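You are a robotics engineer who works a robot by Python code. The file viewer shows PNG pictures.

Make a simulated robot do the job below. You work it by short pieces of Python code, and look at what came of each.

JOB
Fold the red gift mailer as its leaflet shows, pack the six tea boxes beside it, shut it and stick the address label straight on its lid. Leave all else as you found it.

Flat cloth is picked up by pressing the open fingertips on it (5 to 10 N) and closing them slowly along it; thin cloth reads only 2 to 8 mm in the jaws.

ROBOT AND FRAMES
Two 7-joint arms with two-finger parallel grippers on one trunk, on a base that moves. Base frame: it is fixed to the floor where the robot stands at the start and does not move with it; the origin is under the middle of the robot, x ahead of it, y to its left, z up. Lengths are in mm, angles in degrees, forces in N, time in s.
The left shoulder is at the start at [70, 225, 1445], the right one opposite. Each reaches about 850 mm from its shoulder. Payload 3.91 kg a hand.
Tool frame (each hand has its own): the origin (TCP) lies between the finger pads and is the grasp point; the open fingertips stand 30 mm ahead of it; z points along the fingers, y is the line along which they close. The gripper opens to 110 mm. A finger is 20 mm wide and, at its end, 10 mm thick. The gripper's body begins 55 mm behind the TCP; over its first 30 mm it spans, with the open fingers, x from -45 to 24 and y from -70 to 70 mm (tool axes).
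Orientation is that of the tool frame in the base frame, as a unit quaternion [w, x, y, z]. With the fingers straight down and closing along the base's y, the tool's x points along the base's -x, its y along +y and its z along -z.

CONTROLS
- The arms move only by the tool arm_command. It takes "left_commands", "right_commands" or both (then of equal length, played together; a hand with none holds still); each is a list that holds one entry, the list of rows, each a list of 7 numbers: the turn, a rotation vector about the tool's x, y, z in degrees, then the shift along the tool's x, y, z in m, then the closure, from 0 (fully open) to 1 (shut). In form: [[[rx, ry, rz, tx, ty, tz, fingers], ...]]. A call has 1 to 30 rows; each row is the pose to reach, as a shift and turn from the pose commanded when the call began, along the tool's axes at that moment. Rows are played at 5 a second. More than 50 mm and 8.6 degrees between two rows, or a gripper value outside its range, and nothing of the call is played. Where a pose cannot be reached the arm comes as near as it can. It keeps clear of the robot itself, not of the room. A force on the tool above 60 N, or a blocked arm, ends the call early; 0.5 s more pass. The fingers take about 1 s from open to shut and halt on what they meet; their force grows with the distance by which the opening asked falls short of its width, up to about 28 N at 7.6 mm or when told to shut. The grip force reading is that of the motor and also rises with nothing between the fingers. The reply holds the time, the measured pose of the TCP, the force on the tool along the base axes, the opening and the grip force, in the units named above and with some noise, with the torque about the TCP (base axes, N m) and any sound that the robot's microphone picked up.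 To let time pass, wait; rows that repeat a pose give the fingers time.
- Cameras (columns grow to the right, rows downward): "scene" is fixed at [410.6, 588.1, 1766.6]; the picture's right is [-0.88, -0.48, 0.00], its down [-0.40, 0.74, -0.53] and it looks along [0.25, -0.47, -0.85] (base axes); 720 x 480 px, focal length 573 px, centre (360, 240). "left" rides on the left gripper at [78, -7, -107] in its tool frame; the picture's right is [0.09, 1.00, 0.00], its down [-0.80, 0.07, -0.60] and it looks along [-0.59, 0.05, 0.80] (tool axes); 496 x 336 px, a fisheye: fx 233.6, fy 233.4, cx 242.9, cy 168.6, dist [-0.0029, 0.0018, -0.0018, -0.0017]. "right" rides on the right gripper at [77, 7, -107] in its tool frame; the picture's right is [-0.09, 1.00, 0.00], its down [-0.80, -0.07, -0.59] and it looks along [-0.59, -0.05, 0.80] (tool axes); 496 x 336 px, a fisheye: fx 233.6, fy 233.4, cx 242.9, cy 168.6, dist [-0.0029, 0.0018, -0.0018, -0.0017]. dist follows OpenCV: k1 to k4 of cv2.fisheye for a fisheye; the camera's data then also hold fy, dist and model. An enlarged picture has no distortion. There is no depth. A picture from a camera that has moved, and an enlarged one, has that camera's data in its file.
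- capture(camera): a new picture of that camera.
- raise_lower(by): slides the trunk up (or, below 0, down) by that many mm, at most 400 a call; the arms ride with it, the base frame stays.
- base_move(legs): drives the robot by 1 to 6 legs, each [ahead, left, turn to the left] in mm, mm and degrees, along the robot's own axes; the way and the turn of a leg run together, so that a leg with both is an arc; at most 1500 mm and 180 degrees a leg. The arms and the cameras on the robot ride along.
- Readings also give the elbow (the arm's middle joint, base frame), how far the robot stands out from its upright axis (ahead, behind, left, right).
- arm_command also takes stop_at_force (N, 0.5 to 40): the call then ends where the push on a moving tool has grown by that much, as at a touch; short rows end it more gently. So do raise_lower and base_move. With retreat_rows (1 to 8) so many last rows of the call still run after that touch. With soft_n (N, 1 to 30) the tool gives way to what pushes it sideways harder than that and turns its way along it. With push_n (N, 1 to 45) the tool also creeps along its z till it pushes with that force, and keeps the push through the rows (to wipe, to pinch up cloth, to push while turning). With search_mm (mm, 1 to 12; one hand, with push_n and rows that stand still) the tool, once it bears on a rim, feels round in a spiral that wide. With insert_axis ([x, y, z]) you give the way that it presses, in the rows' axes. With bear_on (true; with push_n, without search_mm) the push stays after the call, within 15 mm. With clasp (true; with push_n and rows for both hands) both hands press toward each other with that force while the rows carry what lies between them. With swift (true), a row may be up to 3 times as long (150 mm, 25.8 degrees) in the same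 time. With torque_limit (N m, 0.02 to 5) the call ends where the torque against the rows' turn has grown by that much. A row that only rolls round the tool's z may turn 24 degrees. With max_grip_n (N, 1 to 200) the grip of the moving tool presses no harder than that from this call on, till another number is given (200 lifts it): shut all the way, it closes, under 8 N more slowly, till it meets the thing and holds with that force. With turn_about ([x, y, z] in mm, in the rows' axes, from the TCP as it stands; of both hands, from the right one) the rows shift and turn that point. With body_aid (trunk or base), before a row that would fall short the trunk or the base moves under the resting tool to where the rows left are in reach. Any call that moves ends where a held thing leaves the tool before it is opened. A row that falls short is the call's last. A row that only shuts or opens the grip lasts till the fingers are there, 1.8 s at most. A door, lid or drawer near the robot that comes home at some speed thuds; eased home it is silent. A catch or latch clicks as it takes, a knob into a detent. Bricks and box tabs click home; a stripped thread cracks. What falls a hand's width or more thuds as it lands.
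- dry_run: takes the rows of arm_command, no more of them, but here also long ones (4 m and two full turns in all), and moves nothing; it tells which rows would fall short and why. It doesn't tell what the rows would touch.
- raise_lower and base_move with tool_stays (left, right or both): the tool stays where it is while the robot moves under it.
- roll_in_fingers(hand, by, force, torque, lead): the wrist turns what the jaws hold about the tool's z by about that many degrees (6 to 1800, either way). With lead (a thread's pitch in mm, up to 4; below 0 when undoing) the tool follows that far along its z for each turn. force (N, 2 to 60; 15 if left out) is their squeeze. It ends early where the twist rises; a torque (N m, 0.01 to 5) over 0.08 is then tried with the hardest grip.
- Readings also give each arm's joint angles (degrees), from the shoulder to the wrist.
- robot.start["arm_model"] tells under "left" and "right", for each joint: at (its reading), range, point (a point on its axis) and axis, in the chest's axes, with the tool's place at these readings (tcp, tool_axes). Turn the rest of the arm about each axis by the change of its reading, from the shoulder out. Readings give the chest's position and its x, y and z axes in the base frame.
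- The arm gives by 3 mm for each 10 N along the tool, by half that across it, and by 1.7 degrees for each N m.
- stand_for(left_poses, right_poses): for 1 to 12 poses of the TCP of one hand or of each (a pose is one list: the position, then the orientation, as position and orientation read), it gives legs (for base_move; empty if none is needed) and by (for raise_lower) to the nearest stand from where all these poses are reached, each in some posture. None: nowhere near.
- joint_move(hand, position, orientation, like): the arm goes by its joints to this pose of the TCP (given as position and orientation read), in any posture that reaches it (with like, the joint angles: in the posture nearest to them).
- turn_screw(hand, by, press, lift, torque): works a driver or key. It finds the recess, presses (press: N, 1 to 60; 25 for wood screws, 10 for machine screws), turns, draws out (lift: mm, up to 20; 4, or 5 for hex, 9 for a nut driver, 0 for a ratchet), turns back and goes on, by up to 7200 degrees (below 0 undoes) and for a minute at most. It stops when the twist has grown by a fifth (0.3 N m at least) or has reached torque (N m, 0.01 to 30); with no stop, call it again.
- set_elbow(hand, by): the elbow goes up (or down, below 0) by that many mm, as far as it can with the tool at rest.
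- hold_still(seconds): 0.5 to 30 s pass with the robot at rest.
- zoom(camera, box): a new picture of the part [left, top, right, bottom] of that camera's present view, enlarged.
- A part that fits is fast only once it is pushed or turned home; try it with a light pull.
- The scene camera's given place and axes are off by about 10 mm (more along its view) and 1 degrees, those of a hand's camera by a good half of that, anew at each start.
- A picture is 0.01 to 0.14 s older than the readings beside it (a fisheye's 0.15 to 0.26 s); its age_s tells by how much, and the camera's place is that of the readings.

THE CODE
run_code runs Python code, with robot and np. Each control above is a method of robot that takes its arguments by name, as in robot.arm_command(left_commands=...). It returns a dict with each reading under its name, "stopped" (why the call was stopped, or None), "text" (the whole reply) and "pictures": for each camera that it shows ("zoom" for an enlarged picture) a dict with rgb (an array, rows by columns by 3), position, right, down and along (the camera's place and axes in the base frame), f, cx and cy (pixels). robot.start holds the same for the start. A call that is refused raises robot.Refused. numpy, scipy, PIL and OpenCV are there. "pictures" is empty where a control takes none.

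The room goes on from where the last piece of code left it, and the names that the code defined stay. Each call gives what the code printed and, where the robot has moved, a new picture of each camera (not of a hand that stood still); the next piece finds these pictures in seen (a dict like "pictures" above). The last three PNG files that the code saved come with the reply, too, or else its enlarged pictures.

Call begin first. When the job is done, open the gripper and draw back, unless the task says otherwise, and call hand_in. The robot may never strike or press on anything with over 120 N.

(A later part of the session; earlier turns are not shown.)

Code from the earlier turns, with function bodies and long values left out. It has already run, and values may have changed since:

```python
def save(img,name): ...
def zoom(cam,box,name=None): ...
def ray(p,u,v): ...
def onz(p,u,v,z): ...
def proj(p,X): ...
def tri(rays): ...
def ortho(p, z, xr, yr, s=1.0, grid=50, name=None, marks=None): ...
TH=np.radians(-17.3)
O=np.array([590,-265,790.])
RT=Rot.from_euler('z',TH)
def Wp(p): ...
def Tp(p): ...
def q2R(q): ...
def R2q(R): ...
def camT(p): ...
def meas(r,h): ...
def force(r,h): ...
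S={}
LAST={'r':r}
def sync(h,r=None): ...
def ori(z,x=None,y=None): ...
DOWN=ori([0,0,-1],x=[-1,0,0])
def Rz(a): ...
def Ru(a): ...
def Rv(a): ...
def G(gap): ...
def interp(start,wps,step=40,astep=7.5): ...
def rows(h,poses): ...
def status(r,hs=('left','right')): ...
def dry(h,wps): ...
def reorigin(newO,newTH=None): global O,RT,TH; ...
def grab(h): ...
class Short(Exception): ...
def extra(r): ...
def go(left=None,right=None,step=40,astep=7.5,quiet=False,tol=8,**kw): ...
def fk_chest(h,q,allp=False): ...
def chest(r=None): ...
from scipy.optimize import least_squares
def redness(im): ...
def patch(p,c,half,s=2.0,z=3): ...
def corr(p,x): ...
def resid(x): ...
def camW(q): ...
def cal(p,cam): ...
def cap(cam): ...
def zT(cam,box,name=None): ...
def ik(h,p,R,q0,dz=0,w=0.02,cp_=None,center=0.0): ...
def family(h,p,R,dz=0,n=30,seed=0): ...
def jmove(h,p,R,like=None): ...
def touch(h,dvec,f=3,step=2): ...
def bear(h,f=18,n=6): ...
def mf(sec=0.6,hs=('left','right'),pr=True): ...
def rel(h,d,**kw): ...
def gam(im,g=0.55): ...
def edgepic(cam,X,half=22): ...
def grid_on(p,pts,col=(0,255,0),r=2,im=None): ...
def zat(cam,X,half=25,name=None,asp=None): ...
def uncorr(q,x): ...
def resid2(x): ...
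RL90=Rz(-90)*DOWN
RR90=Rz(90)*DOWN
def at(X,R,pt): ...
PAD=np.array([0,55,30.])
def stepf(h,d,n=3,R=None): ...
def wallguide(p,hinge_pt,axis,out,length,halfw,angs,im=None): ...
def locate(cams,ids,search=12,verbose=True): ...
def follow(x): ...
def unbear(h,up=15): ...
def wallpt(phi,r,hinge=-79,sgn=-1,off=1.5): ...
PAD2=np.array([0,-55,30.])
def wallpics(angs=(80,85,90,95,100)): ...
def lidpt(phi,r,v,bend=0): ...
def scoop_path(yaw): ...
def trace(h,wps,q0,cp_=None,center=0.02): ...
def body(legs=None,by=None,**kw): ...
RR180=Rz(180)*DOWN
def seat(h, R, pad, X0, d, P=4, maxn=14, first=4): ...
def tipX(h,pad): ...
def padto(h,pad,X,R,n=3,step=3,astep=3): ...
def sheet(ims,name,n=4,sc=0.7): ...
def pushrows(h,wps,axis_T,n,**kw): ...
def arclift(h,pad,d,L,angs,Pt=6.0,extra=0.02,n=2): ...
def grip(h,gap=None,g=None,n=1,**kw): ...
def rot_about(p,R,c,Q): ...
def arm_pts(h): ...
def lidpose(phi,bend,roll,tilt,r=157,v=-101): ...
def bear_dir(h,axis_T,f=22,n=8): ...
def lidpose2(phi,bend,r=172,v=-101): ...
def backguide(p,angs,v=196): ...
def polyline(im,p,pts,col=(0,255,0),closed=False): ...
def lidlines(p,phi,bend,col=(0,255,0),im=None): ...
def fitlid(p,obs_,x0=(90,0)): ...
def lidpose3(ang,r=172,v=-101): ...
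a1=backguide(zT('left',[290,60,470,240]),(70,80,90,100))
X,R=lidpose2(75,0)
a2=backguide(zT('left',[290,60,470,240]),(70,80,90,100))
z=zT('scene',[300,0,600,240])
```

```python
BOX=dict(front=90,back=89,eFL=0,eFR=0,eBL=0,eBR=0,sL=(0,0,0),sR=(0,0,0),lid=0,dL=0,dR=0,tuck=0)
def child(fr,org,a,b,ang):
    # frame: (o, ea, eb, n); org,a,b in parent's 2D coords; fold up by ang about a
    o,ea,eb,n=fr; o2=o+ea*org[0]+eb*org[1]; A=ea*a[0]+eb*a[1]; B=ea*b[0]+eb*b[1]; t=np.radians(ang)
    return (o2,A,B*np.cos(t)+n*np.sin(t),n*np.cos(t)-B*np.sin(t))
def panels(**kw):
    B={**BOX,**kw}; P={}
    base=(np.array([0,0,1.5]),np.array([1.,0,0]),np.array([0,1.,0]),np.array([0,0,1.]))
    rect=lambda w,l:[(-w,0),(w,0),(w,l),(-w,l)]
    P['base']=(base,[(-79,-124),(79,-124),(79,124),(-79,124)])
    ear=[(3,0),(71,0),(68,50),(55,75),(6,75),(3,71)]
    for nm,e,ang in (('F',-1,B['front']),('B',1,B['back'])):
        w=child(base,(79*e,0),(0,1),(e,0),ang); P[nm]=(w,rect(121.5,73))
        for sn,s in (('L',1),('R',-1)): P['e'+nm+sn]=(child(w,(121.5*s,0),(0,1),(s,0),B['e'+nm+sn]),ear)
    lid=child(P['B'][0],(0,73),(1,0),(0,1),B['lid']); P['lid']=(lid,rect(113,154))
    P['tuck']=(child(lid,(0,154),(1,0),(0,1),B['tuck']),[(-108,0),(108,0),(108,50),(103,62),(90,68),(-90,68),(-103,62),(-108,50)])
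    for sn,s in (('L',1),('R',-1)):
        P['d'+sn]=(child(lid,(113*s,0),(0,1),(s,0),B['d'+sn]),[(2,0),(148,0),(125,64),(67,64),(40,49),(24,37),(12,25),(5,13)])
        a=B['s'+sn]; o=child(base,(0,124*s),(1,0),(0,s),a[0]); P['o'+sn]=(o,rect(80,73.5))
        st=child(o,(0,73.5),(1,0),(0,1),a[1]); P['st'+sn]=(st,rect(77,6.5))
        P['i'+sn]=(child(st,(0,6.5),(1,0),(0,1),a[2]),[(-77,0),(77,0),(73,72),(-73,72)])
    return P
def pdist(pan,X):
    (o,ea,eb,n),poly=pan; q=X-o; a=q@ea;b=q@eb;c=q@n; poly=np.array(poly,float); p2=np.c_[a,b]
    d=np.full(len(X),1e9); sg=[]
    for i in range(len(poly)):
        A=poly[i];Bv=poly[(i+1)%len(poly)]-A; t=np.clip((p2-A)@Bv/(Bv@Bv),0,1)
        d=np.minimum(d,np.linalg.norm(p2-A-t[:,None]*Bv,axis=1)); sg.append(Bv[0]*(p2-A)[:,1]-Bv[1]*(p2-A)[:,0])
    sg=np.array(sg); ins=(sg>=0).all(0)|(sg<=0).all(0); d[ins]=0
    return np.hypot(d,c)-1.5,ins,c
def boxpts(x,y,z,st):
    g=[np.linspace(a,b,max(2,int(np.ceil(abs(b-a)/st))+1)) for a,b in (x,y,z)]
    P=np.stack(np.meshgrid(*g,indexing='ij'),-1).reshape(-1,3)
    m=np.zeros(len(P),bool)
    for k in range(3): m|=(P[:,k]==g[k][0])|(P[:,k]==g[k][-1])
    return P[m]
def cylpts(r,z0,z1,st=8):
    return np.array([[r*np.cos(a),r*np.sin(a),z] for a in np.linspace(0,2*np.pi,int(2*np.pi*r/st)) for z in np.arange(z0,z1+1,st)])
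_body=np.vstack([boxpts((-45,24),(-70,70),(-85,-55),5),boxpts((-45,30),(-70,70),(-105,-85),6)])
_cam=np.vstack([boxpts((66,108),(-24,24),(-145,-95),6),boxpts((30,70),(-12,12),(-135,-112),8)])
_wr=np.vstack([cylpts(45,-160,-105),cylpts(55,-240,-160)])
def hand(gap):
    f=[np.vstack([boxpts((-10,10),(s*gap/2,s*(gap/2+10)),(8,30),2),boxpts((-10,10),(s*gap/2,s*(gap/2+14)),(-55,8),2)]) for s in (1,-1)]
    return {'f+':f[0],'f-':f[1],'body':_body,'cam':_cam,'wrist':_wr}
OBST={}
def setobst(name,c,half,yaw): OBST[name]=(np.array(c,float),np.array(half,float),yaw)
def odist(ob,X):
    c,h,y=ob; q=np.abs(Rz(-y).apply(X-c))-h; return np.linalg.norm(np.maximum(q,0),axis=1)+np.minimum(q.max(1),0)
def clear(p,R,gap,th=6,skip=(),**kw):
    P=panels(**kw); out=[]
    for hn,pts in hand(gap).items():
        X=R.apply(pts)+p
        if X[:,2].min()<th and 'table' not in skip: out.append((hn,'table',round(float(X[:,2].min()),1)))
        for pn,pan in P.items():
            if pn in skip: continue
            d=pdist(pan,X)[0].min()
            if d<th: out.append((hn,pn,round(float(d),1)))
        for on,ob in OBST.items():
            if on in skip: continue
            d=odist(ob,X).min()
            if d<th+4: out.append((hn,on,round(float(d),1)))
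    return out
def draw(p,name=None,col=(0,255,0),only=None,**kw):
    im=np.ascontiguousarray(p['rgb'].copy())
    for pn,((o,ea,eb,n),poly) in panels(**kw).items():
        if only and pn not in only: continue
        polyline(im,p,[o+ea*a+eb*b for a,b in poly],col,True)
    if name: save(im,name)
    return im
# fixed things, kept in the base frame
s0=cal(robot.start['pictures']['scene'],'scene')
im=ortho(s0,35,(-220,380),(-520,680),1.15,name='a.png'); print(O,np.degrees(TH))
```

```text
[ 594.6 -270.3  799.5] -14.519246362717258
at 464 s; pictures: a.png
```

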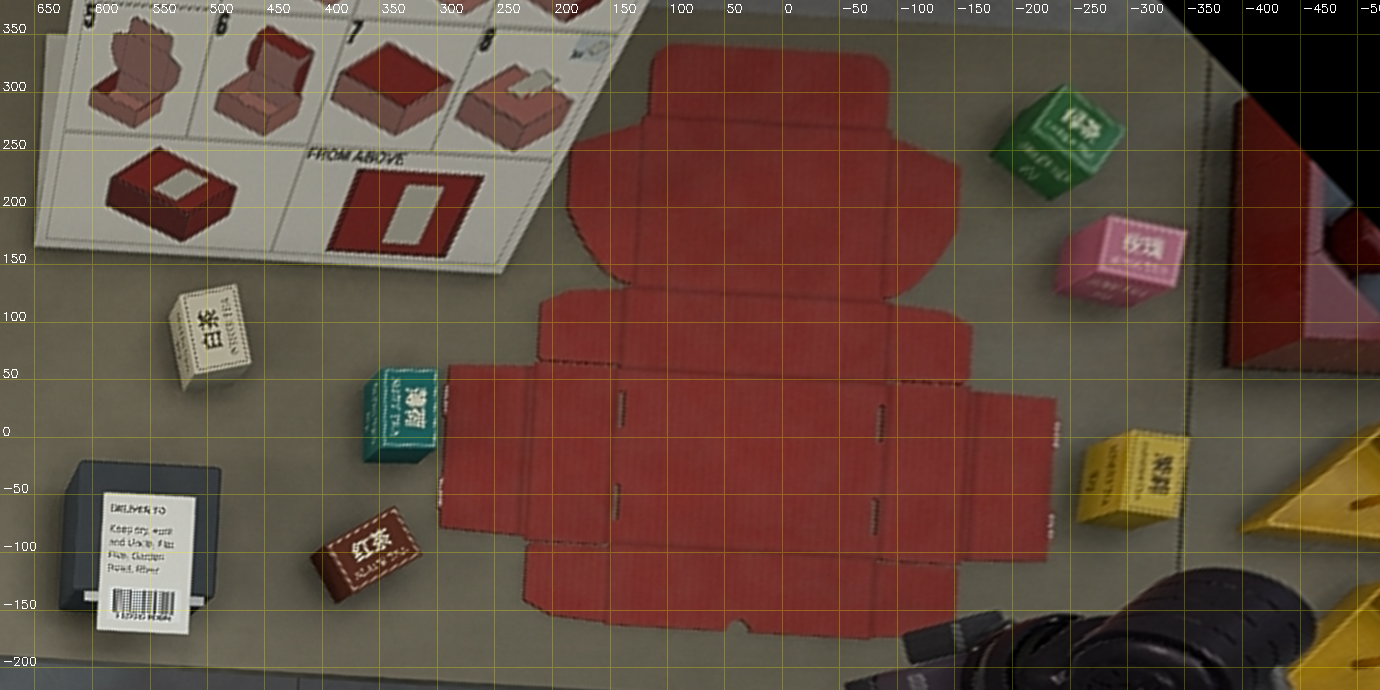

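```python
OBW={}
def addob(n,c,half,yaw): OBW[n]=(Wp(c),np.array(half,float),yaw+np.degrees(TH)); refresh()
def refresh():
    OBST.clear()
    for n,(c,h,y) in OBW.items(): OBST[n]=(Tp(c),h,y-np.degrees(TH))
def follow(x): reorigin(Wp([x[0],x[1],0]),TH+np.radians(x[2])); refresh()
for n,c,y in (('green',(273,-257),55),('rose',(163,-314),78),('jasmine',(-30,-326),-6),('mint',(24,322),-1),('black',(-98,356),118),('white',(94,496),11)): addob(n,[*c,17.5],[34,24,17.5],y)
addob('tray',[195,-550,40],[125,125,40],-3); addob('printer',[-85,555,35],[68,68,35],-2); addob('leaflet',[260,435,150],[105,208,150],-3)
EARP=[(3,0),(71,0),(68,50),(55,75),(6,75),(3,71)]
def ear_forced(p,R,gap,e,s,parts=('f+','f-')):
    H=hand(gap); X=R.apply(np.vstack([H[k] for k in parts]))+p
    q=X[:,:2]-[79*e,121.5*s]; r=np.hypot(q[:,0],q[:,1]); z=X[:,2]-1.5
    ang=np.degrees(np.arctan2(-e*q[:,0],s*q[:,1])); ang=np.where(ang<-100,ang+360,ang)
    m=(r<75)&(z<np.interp(r,[0,50,75],[71,68,55]))
    return (ang[m]+np.degrees(1.5/r[m])).max() if m.any() else None
def ear_pose(e,s,eps,R,rad=52,z=28):
    def pose(a):
        t=np.radians(a); return at([79*e-e*rad*np.sin(t),121.5*s+s*rad*np.cos(t),z],R,[0,0,30])
    a=eps-15
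    for i in range(5): a+=eps-ear_forced(pose(a),R,0,e,s)
    return pose(a),R
def earR_front(eps): return ear_pose(-1,-1,eps,Ru(10)*RR90)
def earR_back(eps): return ear_pose(1,-1,eps,Rz(-np.clip(eps,0,100)*0.9)*Ru(32)*RR90,rad=48)
for fn,nm in ((earR_back,'eBR'),(earR_front,'eFR')):
    wps=[]
    for eps in (-10,0,20,40,60,80,100,115,127):
        p,R=fn(eps); print(nm,eps,p,clear(p,R,0,th=10,**{nm:max(eps,0)})); wps.append((p,R))
    trace('right',wps[::2],[75,30,-110,100,-50,0,60])
```

```text
eBR -10 [ 106.7 -176.6   53.4] [('body', 'dR', -0.8)]
eBR 0 [  94.5 -182.8   53.4] [('f+', 'eBR', -1.1), ('body', 'dR', 4.5)]
eBR 20 [  73.  -184.6   53.4] [('f+', 'eBR', -0.8), ('body', 'dR', 7.6)]
eBR 40 [  52.1 -179.    53.4] [('f+', 'eBR', -0.7)]
eBR 60 [  34.2 -166.7   53.4] [('f+', 'eBR', -0.4)]
eBR 80 [  21.5 -149.    53.4] [('f+', 'eBR', -0.2)]
eBR 100 [  15.6 -128.1   53.4] [('f+', 'eBR', 0.2)]
eBR 115 [  15.6 -114.9   53.4] [('f+', 'eBR', 0.2), ('f-', 'eBR', 9.3)]
eBR 127 [  17.8 -105.6   53.4] [('f+', 'eBR', 0.3), ('f-', 'eBR', 8.3)]
   [ 106.7 -176.6   53.4] [  67   50 -106   85  -39   16   32] err 0.0 marg 41 elb [ -99.1 -433.3  446.4] wr [  95.8 -300.6  285.1]
   [  73.  -184.6   53.4] [ 56  61 -97  99 -32   2  44] err 0.0 marg 45 elb [-155.7 -465.8  438.3] wr [  28.3 -316.1  279.2]
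   [  34.2 -166.7   53.4] [ 40  66 -92 115 -13 -29  67] err 0.0 marg 29 elb [-199.1 -476.2  422.2] wr [ -65.6 -279.9  263.3]
   [  15.6 -128.1   53.4] [ 30  53 -90 118   4 -63  84] err 0.0 marg 26 elb [-192.1 -439.6  360.8] wr [-109.5 -194.4  239.5]
   [  17.8 -105.6   53.4] [ 28  49 -88 116   6 -66  81] err 0.0 marg 28 elb [-188.1 -424.8  344.2] wr [-108.3 -173.1  235.2]
eFR -10 [-105.3 -171.6   57.5] []
eFR 0 [ -94.5 -176.3   57.5] [('f-', 'eFR', 0.0)]
eFR 20 [ -77.9 -178.7   57.5] [('f-', 'eFR', -0.0)]
eFR 40 [ -59.5 -174.9   57.5] [('f+', 'eFR', 8.3), ('f-', 'eFR', -0.0)]
eFR 60 [ -43.4 -164.6   57.5] [('f+', 'eFR', 5.0), ('f-', 'eFR', -0.0)]
eFR 80 [ -31.6 -148.2   57.5] [('f+', 'eFR', 1.7), ('f-', 'eFR', -0.0)]
eFR 100 [ -27.2 -130.7   57.5] [('f+', 'eFR', -0.0), ('f-', 'eFR', 1.7)]
eFR 115 [ -27.6 -118.9   57.5] [('f+', 'eFR', -0.0), ('f-', 'eFR', 4.2)]
eFR 127 [ -30.1 -109.1   57.5] [('f+', 'eFR', -0.0), ('f-', 'eFR', 6.0)]
   [-105.3 -171.6   57.5] [  61   63 -113  125  -45  -30   45] err 0.0 marg 19 elb [-161.3 -472.6  451.2] wr [ -78.8 -242.2  303.9]
   [ -77.9 -178.7   57.5] [  57   63 -104  122  -49  -27   43] err 0.0 marg 22 elb [-165.1 -472.1  444.3] wr [ -54.5 -247.8  306.1]
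   [ -43.4 -164.6   57.5] [ 56  58 -98 116 -54 -25  45] err 0.0 marg 28 elb [-145.7 -457.5  429.9] wr [ -20.8 -231.4  307.7]
   [ -27.2 -130.7   57.5] [ 55  51 -95 113 -58 -26  50] err 0.0 marg 26 elb [-121.3 -434.1  411.7] wr [  -2.  -196.4  307.3]
   [ -30.1 -109.1   57.5] [ 54  47 -94 113 -60 -28  53] err 0.0 marg 24 elb [-112.  -420.9  400.6] wr [  -2.  -174.7  306.1]
at 464 s; pictures: none, as the robot has not moved
```

```python
def earR_back(eps): return ear_pose(1,-1,eps,Rz(-np.clip(eps,0,100)*0.9)*Ru(np.interp(eps,[0,60],[43,32]))*RR90,rad=48)
def check(h,wps,gap,th=6,skip=(),**kw):
    bad={}
    for p,R,g in interp(S[h],wps,step=15,astep=8):
        for a,b,d in clear(p,R,gap,th,skip,**kw): bad[(a,b)]=min(d,bad.get((a,b),99))
    print('check',h,bad); return bad
p,R=earR_back(-12)
wps=[([90,-270,190],Rv(-40)*Ru(70)*Rz(150)*DOWN,1.0),(p-R.apply([0,0,110]),R),(p,R)]
bad=check('right',wps,0,th=8); print(dry('right',wps))
if not bad:
    go(right=wps,step=20,astep=6)
    for eps in (10,40,70,100,115,127):
        go(right=[earR_back(e_) for e_ in np.arange(eps-(30 if 10<eps<=100 else 15 if eps>10 else 20),eps+0.1,5)[1:]]+[earR_back(eps)]*3,step=8,quiet=True)
        r=LAST['r']; P,Rm=meas(r,'right'); print(eps,RT.inv().apply(r['right_mean force']),ear_forced(P,Rm,0,1,-1))
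    a=draw(zT('right',[130,0,400,200]),only=['eBR','B','base'],eBR=127)
    go(right=[earR_back(e_) for e_ in (115,100,85,72)],step=8)
    b=draw(zT('right',[130,0,400,200]),only=['eBR','B','base'],eBR=92); save(np.hstack([a,b]),'a.png')
```

```text
check right {('cam', 'rose'): 11.1}
every row is in reach
at 464 s; pictures: scene
```

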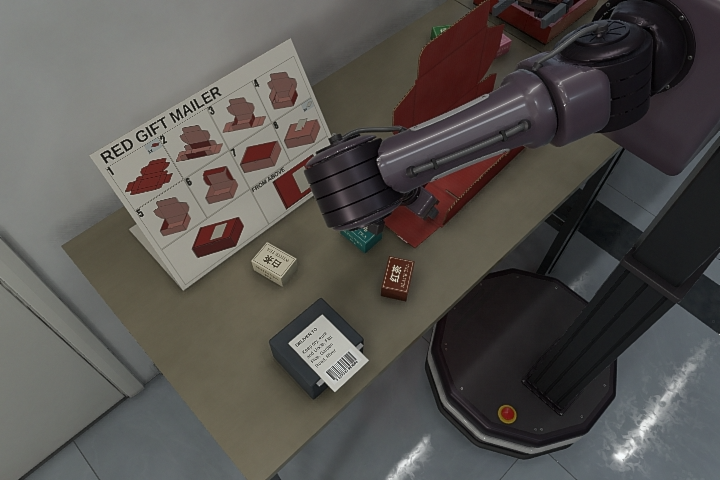

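```python
for e_ in range(-12,128,12): 
    c=[x for x in clear(*earR_back(e_),0,th=8,eBR=max(e_,0)) if x[1]!='eBR']
    if c: print(e_,c)
go(right=wps,step=20,astep=6)
def fold_ear(h,fn,e,s,nm,top=127,start=-10):
    prev=start
    for eps in (10,40,70,100,115,top):
        go(**{h:[fn(e_) for e_ in np.linspace(prev,eps,max(2,int(abs(eps-prev)/6)+1))[1:]]+[fn(eps)]*3},step=8,quiet=True); prev=eps
        r=LAST['r']; P,Rm=meas(r,h); f=RT.inv().apply(r[h+'_mean force']); print(eps,f,ear_forced(P,Rm,0,e,s))
        if np.linalg.norm(f)>6: print('HIGH FORCE'); return
    a=draw(zT(h,[130,0,400,200]),only=[nm,'B','F','base'],**{nm:top})
    go(**{h:[fn(e_) for e_ in (115,100,85,72)]},step=8)
    b=draw(zT(h,[130,0,400,200]),only=[nm,'B','F','base'],**{nm:92}); save(np.hstack([a,b]),nm+'.png')
fold_ear('right',earR_back,1,-1,'eBR')
```

```text
-12 [('cam', 'rose', 11.1)]
 right: p=[ 109.3 -176.3   49. ] err=[-0.4  2.5 -0.9] aerr=0.2 F=[ 0.1 -0.4 -0.1] gap=0.1 gf=21.3 j=[ 48  50 -80  76 -48  22  16]
10 [0.4 0.1 0.3] 11.047978748569559
40 [ 0.7 -0.7  0. ] 41.41085276157066
70 [ 0.8 -1.1 -0.1] 72.76911406930786
100 [ 0.  -0.9 -0.2] 101.81789739956506
115 [ 0.6 -1.3 -0.3] 116.89989357501919
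127 [ 0.1 -2.   0.2] 129.06665269604412
 right: p=[  25.5 -154.5   52.3] err=[-0.4  2.1 -1.1] aerr=0.7 F=[-0.  -0.6  0. ] gap=0.1 gf=21.9 j=[ 18  62 -72 117  -9 -39  66]
at 483 s; pictures: scene, right, eBR.png
```

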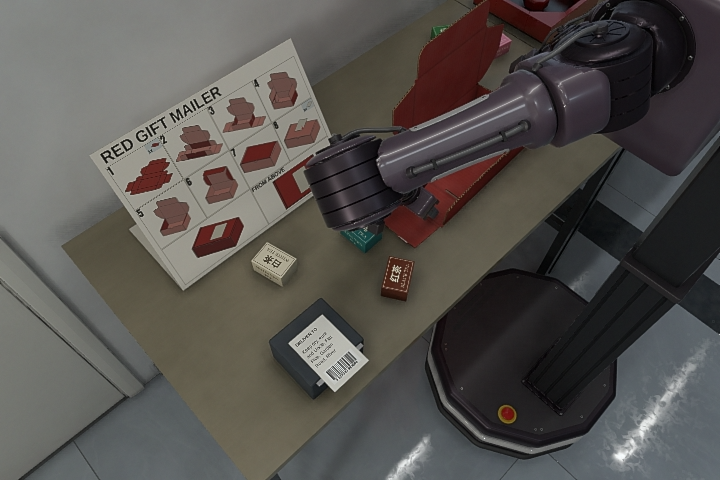

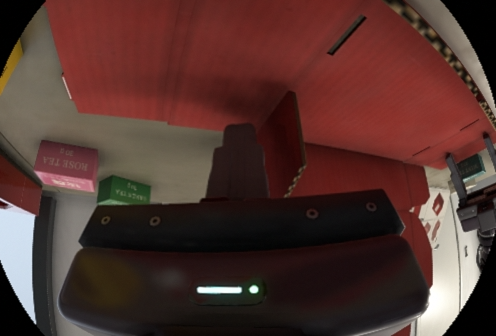

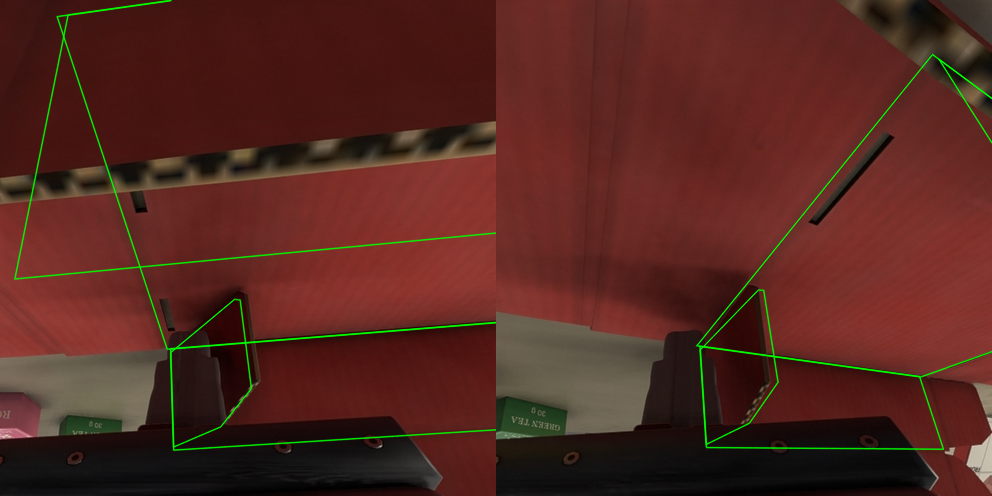

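```python
p,R=S['right'][:2]
go(right=[(p+[-10,-10,80],R),([-40,-130,150],RR90)],step=20,astep=6)
pR=zT('right',[80,0,420,200]); draw(pR,'a.png',eBR=90,only=['base','F','eFR','eBR','B','oR','iR'])
xb=locate([cap('right'),cap('left')],[2,3,5,6,7,8])
```

```text
right: p=[ -41.6 -127.6  149.2] err=[-1.6  2.4 -0.8] aerr=0.5 F=[0.1 0.2 0.2] gap=0.1 gf=21.6 j=[ 66  45 -92 126 -84 -25  78]
  lm 3 [ -41.9 -116.5] [-3. -1.] 0.86
  lm 5 [ 72.  274.2] [1. 0.] 0.95
  lm 6 [-73.3 275. ] [-1.5  0.5] 0.99
blank at [-2.17, -0.16, -0.34] rms 0.91 3
at 487 s; pictures: scene, right, a.png
```

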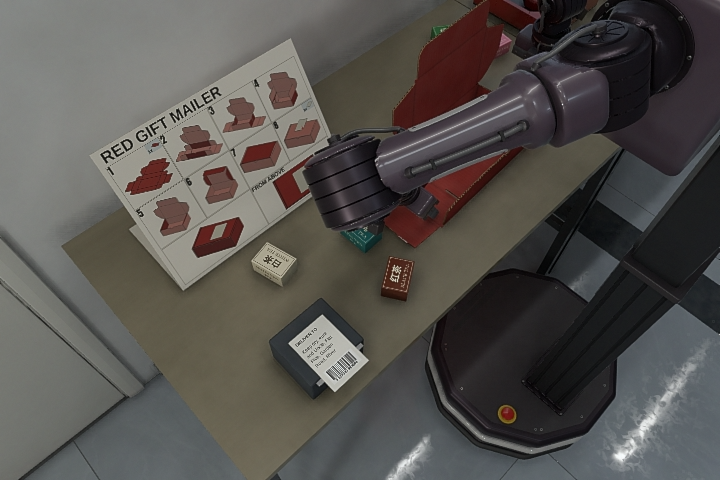

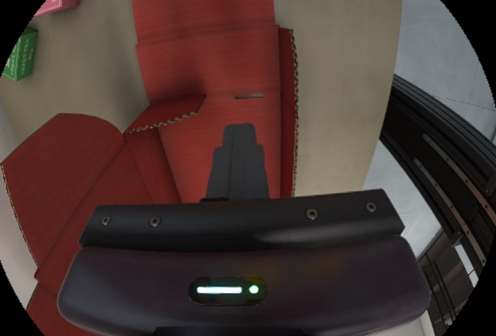

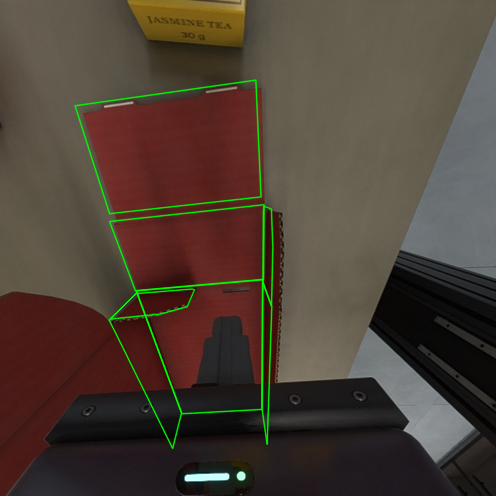

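```python
follow(xb)
p,R=earR_front(-20)
wps=[(p+[0,0,80],R),(p,R)]
if not check('right',wps,0,th=6,front=86,eBR=89):
    go(right=wps,step=20,astep=6)
    fold_ear('right',earR_front,-1,-1,'eFR',top=129,start=-20)
    p,R=S['right'][:2]
    go(right=[(p+[0,-10,80],R),([0,-60,130],RR90)],step=20,astep=6)
    pR=zT('right',[100,0,400,200]); draw(pR,'a.png',eBR=90,eFR=90,only=['base','F','eFR','eBR','B'])
```

```text
check right {}
 right: p=[-114.  -163.6   54. ] err=[ 0.4  1.2 -3.5] aerr=0.4 F=[0.8 0.  0. ] gap=0.1 gf=21.8 j=[  50   65 -104  126  -45  -34   42]
10 [-0.7  0.2  0.2] 10.497218307813023
40 [-2.9 -1.3  1.7] 40.47369423137502
70 [-1.  -0.8 -0.3] 71.54847310571193
100 [-0.1 -1.3 -0.4] 103.09809631344979
115 [-0.2 -1.4 -0.1] 118.58668305341344
129 [ 0.1 -1.6 -0.3] 131.75847474209095
 right: p=[ -36.9 -152.4   57.2] err=[-1.2  3.  -0.3] aerr=0.6 F=[-1.  -0.2 -0.1] gap=0.1 gf=21.8 j=[ 55  56 -98 116 -54 -26  46]
 right: p=[  0.3 -57.5 129.8] err=[ 0.3  2.5 -0.2] aerr=0.6 F=[ 0.4  0.1 -1.2] gap=0.1 gf=21.5 j=[  78   27 -106  113  -74  -18   83]
at 503 s; pictures: scene, right, eFR.png, a.png
```

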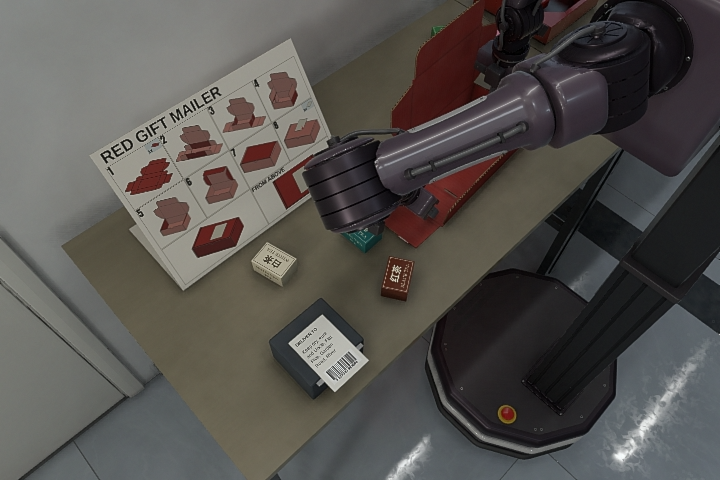

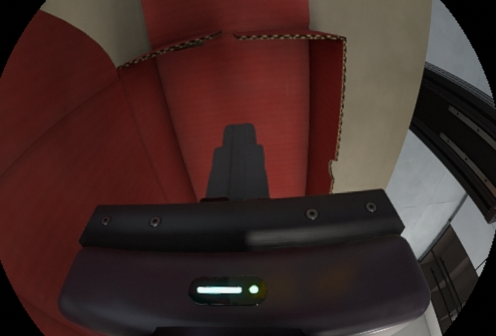

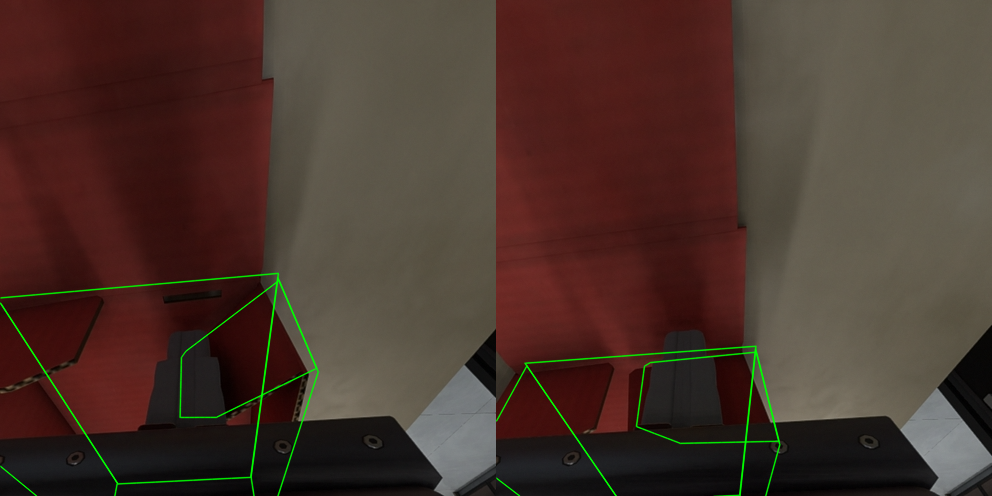

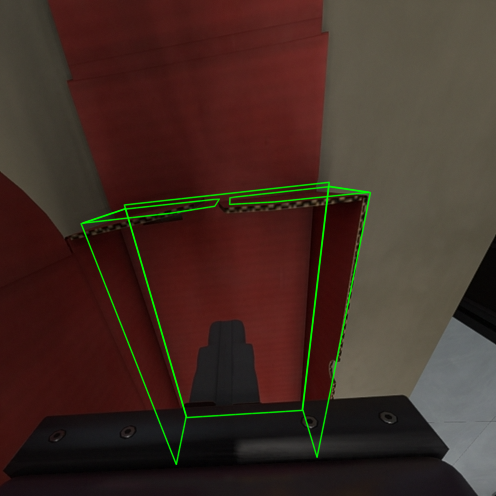

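```python
BOX.update(eBR=88,eFR=92,front=90,back=89)
Rr=Ru(10)*RR90
wps=[([0,-75,130],Rr,G(80)),(at([0,-75,18],Rr,[0,0,30]),Rr)]
check('right',wps,80,th=8,skip=('table','base'))
go(right=wps,step=15); touch('right',[0,0,-20]); bear_dir('right',[0,0,-1],25)
unbear('left')
go(left=[(S['left'][0]+[0,10,70],None,1.0),([-10,150,150],RL90)],step=20,astep=6)
xb=locate([cap('left'),cap('right'),zT('scene',[300,100,600,300])],[0,1,2,3,5,6,7,8],search=15)
```

```text
check right {}
 right: p=[  0.8 -78.6  46.2] err=[ 0.8  1.6 -1.3] aerr=0.7 F=[-0.3  0.3 -0.1] gap=79.6 gf=0.1 j=[  68   37 -111  106  -51  -22   60]
  >> ["stopped in row 8 (right hand): the force on the tool changed by as much as was asked; the commanded pose now lies on the row's line, as far along as the tool got"]
 right: p=[ -0.1 -78.2  34.2] err=[0. 0. 0.] aerr=0.0 F=[-0.2 -0.7  0.7] gap=79.9 gf=0.2 j=[  66   36 -111  104  -50  -22   58]
  >> []
 right: p=[  0.  -78.1  33.7] err=[0. 0. 0.] aerr=0.0 F=[-2.8 -3.8 24.7] gap=79.7 gf=0.1 j=[  66   36 -111  104  -50  -22   58]
 left: p=[ -9.1 149.2 149.3] err=[ 0.9 -0.8 -0.7] aerr=0.2 F=[-0.1  0.3  0.6] gap=0.0 gf=22.3 j=[  86   42 -112  125  -71  -17   83]
  lm 0 [ 41.9 116.8] [3.5 2.5] 0.94
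  lm 1 [-42.3 117.5] [3.5 0. ] 0.93
  lm 5 [ 72.  274.2] [  0.  -12.5] 0.94
  lm 7 [  71.4 -271.8] [-11.5   4. ] 0.77
  lm 0 [ 41.9 116.8] [3. 1.] 0.94
  lm 1 [-42.3 117.5] [ 3. -1.] 0.96
  lm 5 [ 72.  274.2] [0. 0.] 0.96
  lm 6 [-73.3 275. ] [-1.  -3.5] 1.0
blank at [3.37, -0.09, 0.58] rms 5.67 8
at 513 s; pictures: scene, right, left, 542_zoom.png
```

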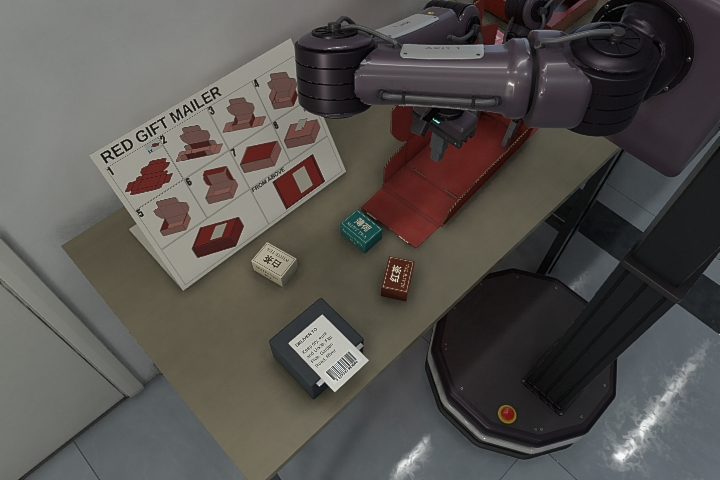

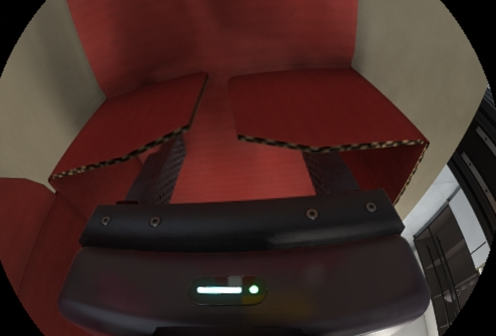

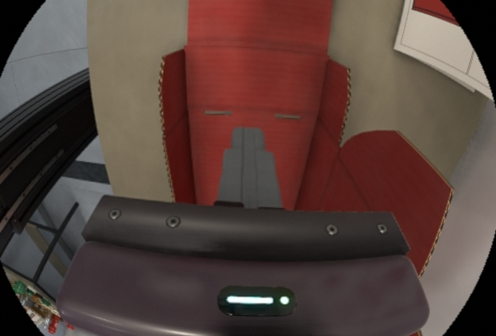

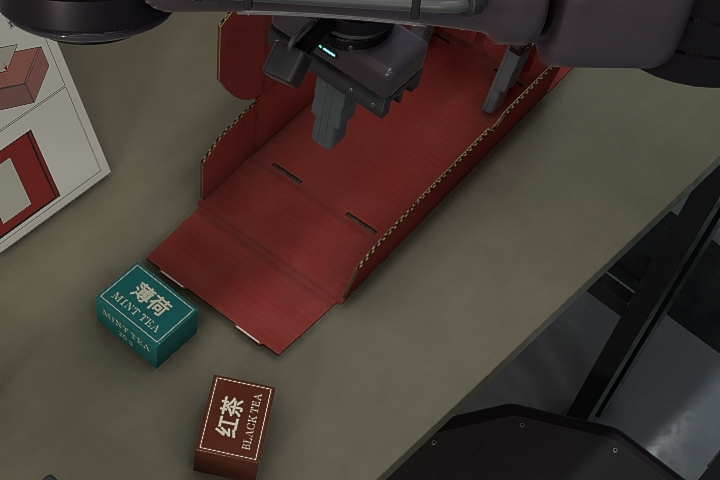

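```python
follow([5.8,0.6,1.3])
s0=cal(robot.start['pictures']['scene'],'scene')
BR=onz(s0,346,172,0); BL=onz(s0,183,291,0); ax=(BL-BR)/np.linalg.norm(BL-BR)
o,d=ray(s0,290,39); TR=o+d*((BR-o)@ax)/(d@ax); print(BR,BL,TR)
LEAF=[Wp(BR),Wp(BL),Wp(TR)]; OBW.pop('leaflet'); refresh()
_clear0=clear
def leafpan():
    a,b,c=[Tp(x) for x in LEAF]; ea=(b-a);w=np.linalg.norm(ea);ea/=w; eb=c-a;eb-=ea*(eb@ea);l=np.linalg.norm(eb);eb/=l
    return ((a,ea,eb,np.cross(ea,eb)),[(0,0),(w,0),(w,l),(0,l)])
def clear(p,R,gap,th=6,skip=(),**kw):
    out=_clear0(p,R,gap,th,skip,**kw); lp=leafpan()
    for hn,pts in hand(gap).items():
        d=pdist(lp,R.apply(pts)+p)[0].min()
        if d<th+6: out.append((hn,'leaflet',round(float(d),1)))
    return out
def earL_back(eps,y0=15,t0=43): return ear_pose(1,1,eps,Rz(max(y0,np.clip(eps,0,100)*0.9))*Ru(-np.interp(eps,[0,60],[t0,32]))*RL90,rad=50)
def earL_front(eps): return ear_pose(-1,1,eps,Ru(-10)*RL90)
for y0 in (0,15,25):
    for t0 in (38,44):
        print(y0,t0,[[x for x in clear(*earL_back(e_,y0,t0),0,th=15) if x[1]!='eBL'] for e_ in (-10,5)])
```

```text
[160.1 222.6   0. ] [192.6 642.5   0. ] [311.1 210.9 259.4]
0 38 [[('body', 'dL', 9.9)], []]
0 44 [[], [('cam', 'mint', 10.8)]]
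15 38 [[('body', 'dL', -1.4)], [('body', 'dL', 11.1)]]
15 44 [[('body', 'dL', 4.7), ('cam', 'mint', 7.9)], [('cam', 'mint', 10.8)]]
25 38 [[('body', 'dL', -1.5), ('wrist', 'dL', 14.0)], [('body', 'dL', 4.8)]]
25 44 [[('body', 'dL', -1.5), ('cam', 'mint', 7.9)], [('body', 'dL', 12.6), ('cam', 'mint', 10.8)]]
at 513 s; pictures: none, as the robot has not moved
```

```python
fn=lambda e_: earL_back(e_,0,41)
p,R=fn(-11)
wps=[([20,230,150],Ru(-30)*RL90),(p-R.apply([0,0,90])+[-15,0,0],R),(p-R.apply([0,0,55]),R),(p,R)]
bad=check('left',wps,0,th=7); print(dry('left',wps))
if not bad:
    go(left=wps,step=20,astep=6)
    fold_ear('left',fn,1,1,'eBL',top=130,start=-11)
    BOX['eBL']=91
```

```text
check left {}
every row is in reach
 left: p=[108.8 179.8  49. ] err=[ 0.2 -1.7 -1.6] aerr=0.3 F=[-0.7  0.2  0. ] gap=0.0 gf=22.0 j=[  67   55 -112   88  -24   22   37]
10 [0.4 0.3 0.1] 8.515848786976793
40 [ 0.3  0.6 -0.1] 39.63560679144378
70 [0.9 0.5 0.2] 68.39779613070458
100 [-0.1  0.5  0.4] 100.15921221017825
115 [0.3 1.3 0.2] 115.9522796550915
130 [0.  1.3 0.2] 130.33544362556097
 left: p=[ 23.5 156.4  53.4] err=[-0.4 -0.9 -0. ] aerr=0.3 F=[-0.8 -1.1 -0.7] gap=0.0 gf=21.7 j=[  49   60 -110  118    2  -46   80]
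at 528 s; pictures: scene, left, eBL.png
```

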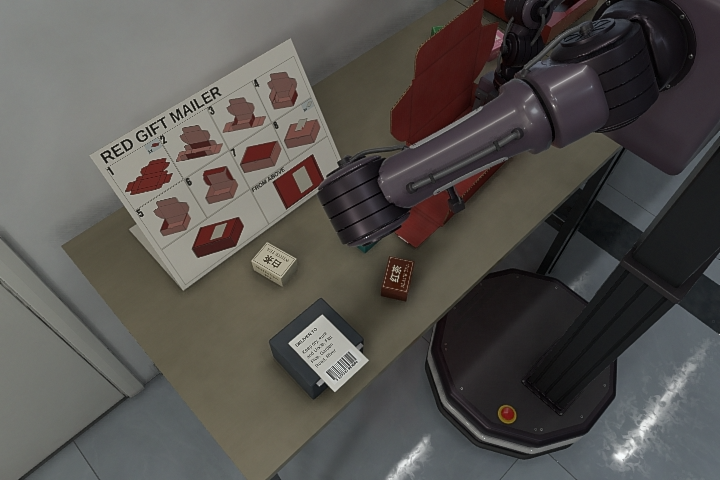

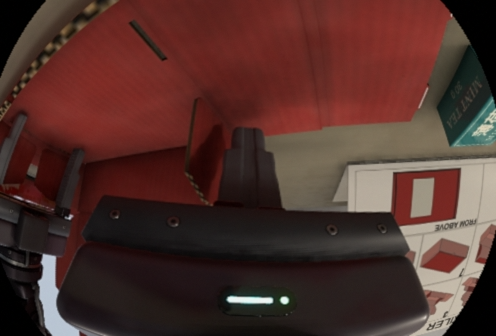

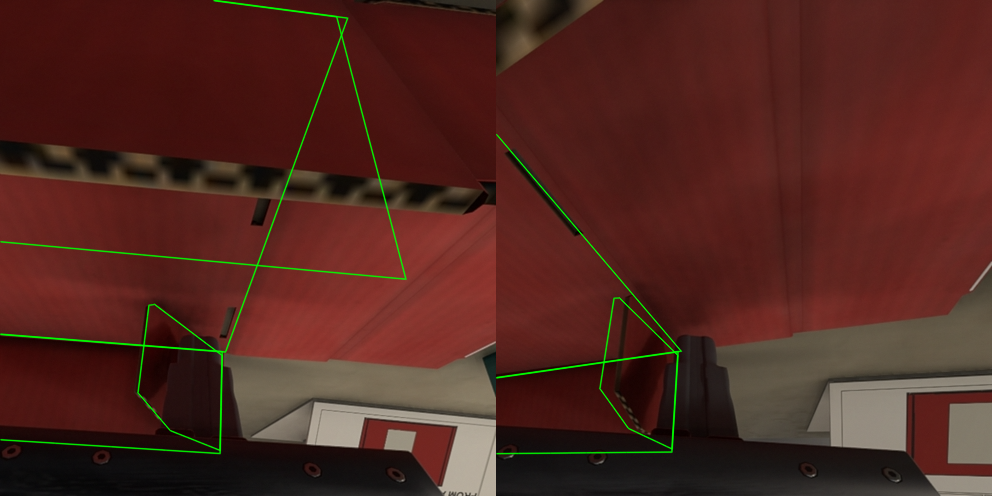

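```python
BOX['eBL']=87
p0_,R0_=S['left'][:2]
p,R=earL_front(-18)
wps=[(p0_+[-10,10,80],R0_),(p+[0,0,80],R),(p,R)]
bad=check('left',wps,0,th=6)
if not bad:
    go(left=wps,step=20,astep=6)
    fold_ear('left',earL_front,-1,1,'eFL',top=131,start=-18); BOX['eFL']=91
    p,R=S['left'][:2]
    go(left=[(p+[0,10,80],R),([0,90,140],Ru(-8)*RL90)],step=20,astep=6)
    pL=zT('left',[100,0,400,200]); xb=locate([cap('left'),zT('scene',[300,100,600,300])],[0,1,5,6],search=10)
    draw(pL,'a.png',only=['base','F','eFL','eBL','B','oL','stL','iL']); save(gam(pL['rgb']),'b.png')
```

```text
check left {}
 left: p=[-111.4  165.1   56.4] err=[ 1.4 -1.2 -1.1] aerr=0.2 F=[-0.5 -0.   1.1] gap=0.0 gf=22.2 j=[  56   59 -111  127  -44  -38   54]
10 [-1.1  0.  -0.1] 10.072048659985356
40 [-0.7 -0.   0. ] 40.86581773630431
70 [-0.9  0.5 -0. ] 70.93268861458482
100 [ 0.1  0.8 -0. ] 98.28553826023949
115 [-0.6  0.9 -0.4] 115.23883129059077
131 [ 0.   1.6 -0. ] 129.77578234479816
 left: p=[-34.4 155.3  56.6] err=[ 1.3 -0.2 -0.9] aerr=0.3 F=[-0.8  0.1 -0.3] gap=0.0 gf=21.5 j=[  61   53 -106  118  -50  -28   57]
 left: p=[  1.2  90.1 140.2] err=[1.2 0.1 0.2] aerr=0.4 F=[0.3 0.7 0.4] gap=0.0 gf=21.6 j=[ 72  40 -98 119 -70 -20  79]
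  lm 5 [ 72.  274.2] [ 0.  -1.5] 0.96
  lm 6 [-73.3 275. ] [-0.5 -2. ] 1.0
blank at [0.7, -1.75, 0.2] rms 0.18 2
at 547 s; pictures: scene, left, eFL.png, a.png, b.png
```

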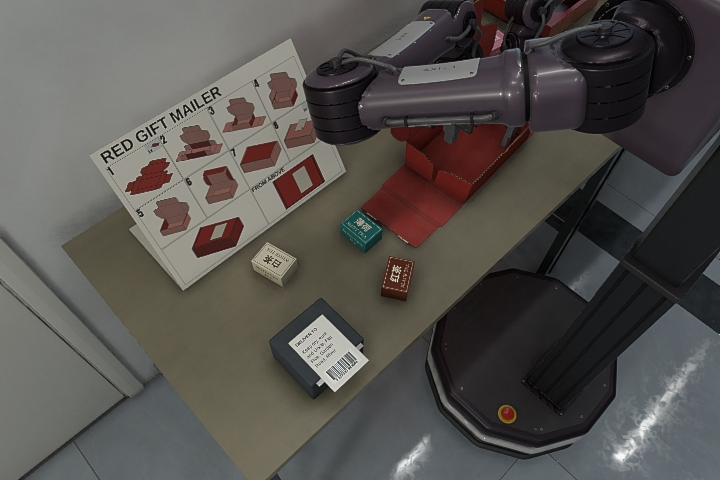

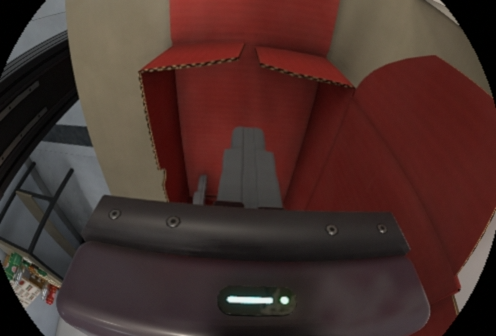

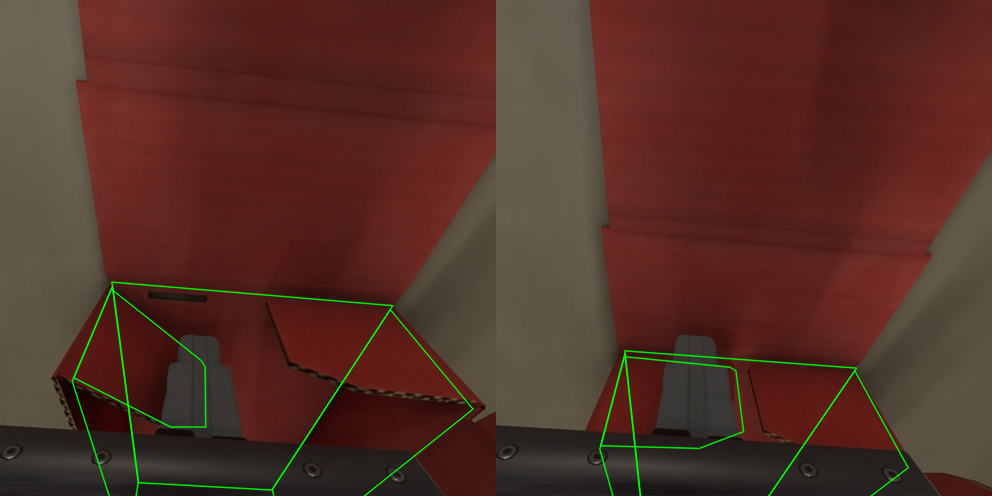

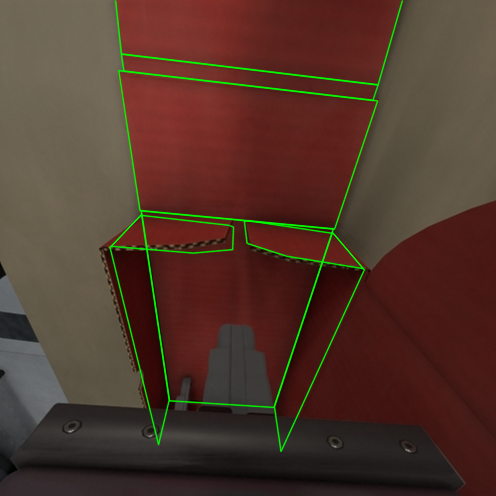

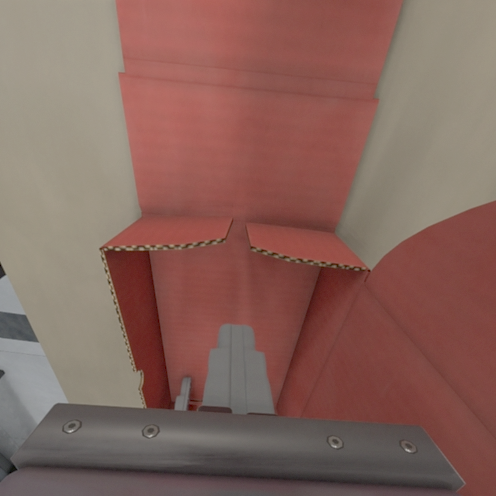

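```python
def rebend(h,fn,e,s,top,a0=66):
    p,R=fn(a0); p0_,R0_=S[h][:2]
    wps=[([p0_[0],p0_[1],max(p0_[2],135)],R0_),([p[0]-5*(e>0),p[1],135],R),(p,R)]
    if check(h,wps,0,th=3): return
    go(**{h:wps},step=20,astep=6,quiet=True)
    go(**{h:[fn(e_) for e_ in np.linspace(a0,top,10)[1:]]+[fn(top)]*3},step=8,quiet=True)
    r=LAST['r']; P,Rm=meas(r,h); print(RT.inv().apply(r[h+'_mean force']),ear_forced(P,Rm,0,e,s))
    go(**{h:[fn(e_) for e_ in (120,105,90,a0)]+[([p[0],p[1],135],R)]},step=12,quiet=True)
BOX.update(eFL=86,eBL=88,front=86,back=88)
rebend('left',earL_front,-1,1,137); rebend('left',fn,1,1,135)
go(left=[([0,60,140],RL90)],step=20,astep=6)
pL=zT('left',[100,0,400,200]); a=draw(pL,only=['base','F','eFL','eBL','B'],eFL=90,eBL=90); save(np.hstack([a,gam(pL['rgb'])]),'b.png')
```

```text
check left {}
[-0.3  1.4  0.7] 135.30829930367665
check left {}
[-0.3  1.4  0.3] 136.29289399544444
 left: p=[  1.2  60.7 139.1] err=[ 1.2  0.7 -0.9] aerr=0.3 F=[-0.   0.2  0. ] gap=0.0 gf=21.9 j=[  81   24 -107  113  -74  -16   92]
at 570 s; pictures: scene, left, b.png
```

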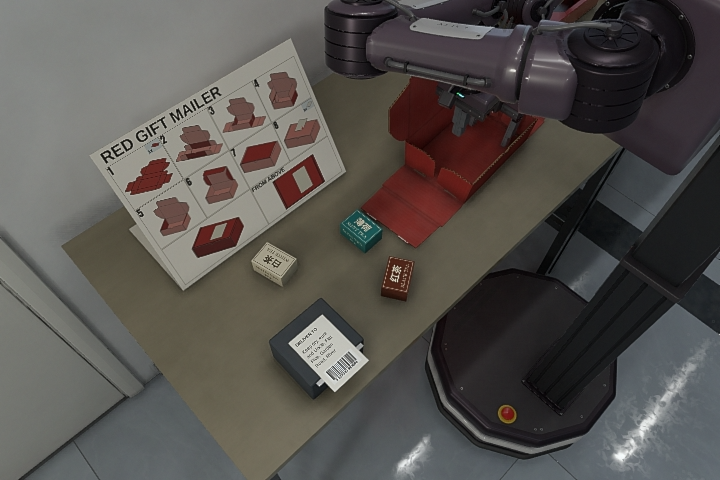

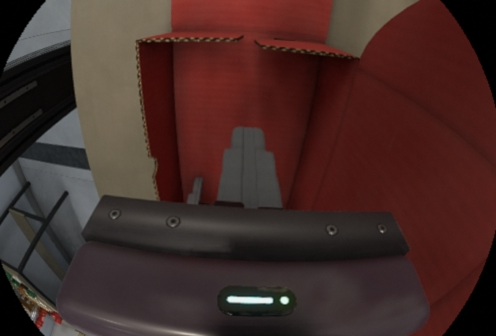

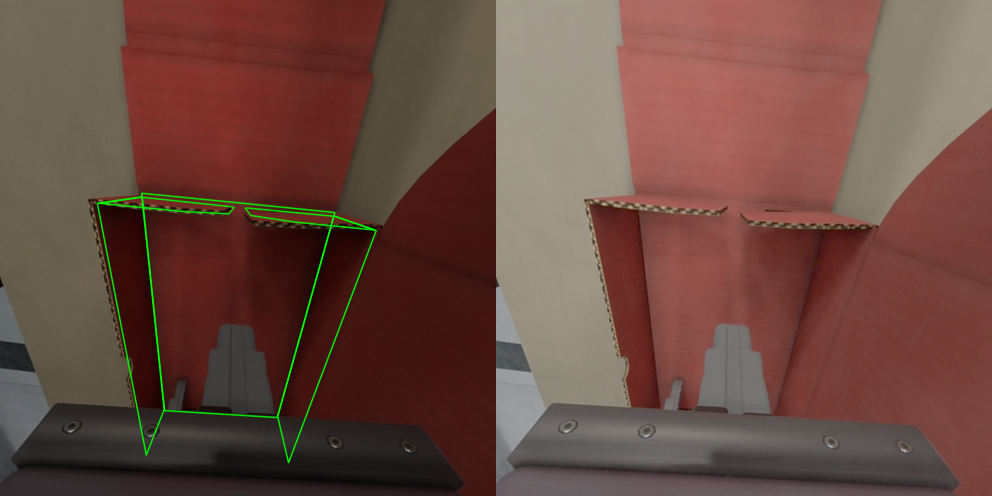

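```python
BOX.update(eFL=91,eBL=95,front=84,back=87)
unbear('right'); go(right=[([0,-95,140],Ru(10)*RR90,1.0)],left=[([0,80,140],)],step=20)
body(legs=[[-70,0,0]]); body(by=20)
go(right=[([0,-95,140],RR90)],left=[([0,75,135],Ru(-10)*RL90,G(80))],step=20)
pR=zT('right',[100,0,400,200]);pL=zT('left',[100,0,400,200])
xb=locate([cap('left'),cap('right'),zT('scene',[300,100,600,300])],[5,6,7,8],search=10)
save(np.hstack([draw(pL,only=['base','F','eFL','eBL','B','oL','iL']),draw(pR,only=['base','F','eFR','eBR','B','oR','iR'])]),'a.png')
```

```text
left: p=[  0.4  79.6 139.4] err=[ 0.4 -0.4 -0.6] aerr=0.3 F=[0.1 0.2 0.2] gap=0.0 gf=22.2 j=[  85   26 -111  116  -70  -15   92]
 right: p=[  0.2 -95.6 138.5] err=[ 0.2 -0.6 -1.5] aerr=0.3 F=[ 0.7 -0.7  0.9] gap=0.0 gf=21.3 j=[  78   44 -105  119  -64  -15   67]
[] None [205.5, -143.0, -17.2] [-407.    32.   530.5]
 left: p=[-69.7  85.2 139.7] err=[0. 0. 0.] aerr=0.0 F=[0.2 0.4 0. ] gap=0.0 gf=22.2 j=[  85   26 -111  116  -70  -14   92]
 right: p=[-70.6 -90.8 140.4] err=[0. 0. 0.] aerr=0.0 F=[ 0.5 -0.4 -0.4] gap=0.0 gf=21.7 j=[  78   43 -105  119  -64  -15   67]
[] None [205.8, -143.0, -17.2] [-404.1   32.2  551.5]
 left: p=[-68.3  83.4 158.8] err=[0. 0. 0.] aerr=0.0 F=[-0.3  0.9  0.6] gap=0.0 gf=22.1 j=[  85   26 -111  116  -70  -15   92]
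 right: p=[-69.4 -89.5 157.6] err=[0. 0. 0.] aerr=0.0 F=[ 0.9 -1.  -0.2] gap=0.0 gf=22.1 j=[  78   43 -105  119  -64  -15   67]
 left: p=[ -1.1  76.1 136.6] err=[-1.1  1.1  1.6] aerr=0.3 F=[0.5 0.  0.1] gap=80.0 gf=0.2 j=[  82   32 -110  105  -58  -11   73]
 right: p=[ -0.8 -95.9 141.1] err=[-0.8 -0.9  1.1] aerr=0.3 F=[ 0.2  0.9 -0.7] gap=0.0 gf=21.9 j=[  80   31 -106  101  -71  -13   66]
  lm 5 [ 72.  274.2] [ 0.  -1.5] 0.95
  lm 6 [-73.3 275. ] [-0.5 -2. ] 1.0
blank at [0.7, -1.75, 0.2] rms 0.18 2
at 578 s; pictures: scene, right, left, a.png
```

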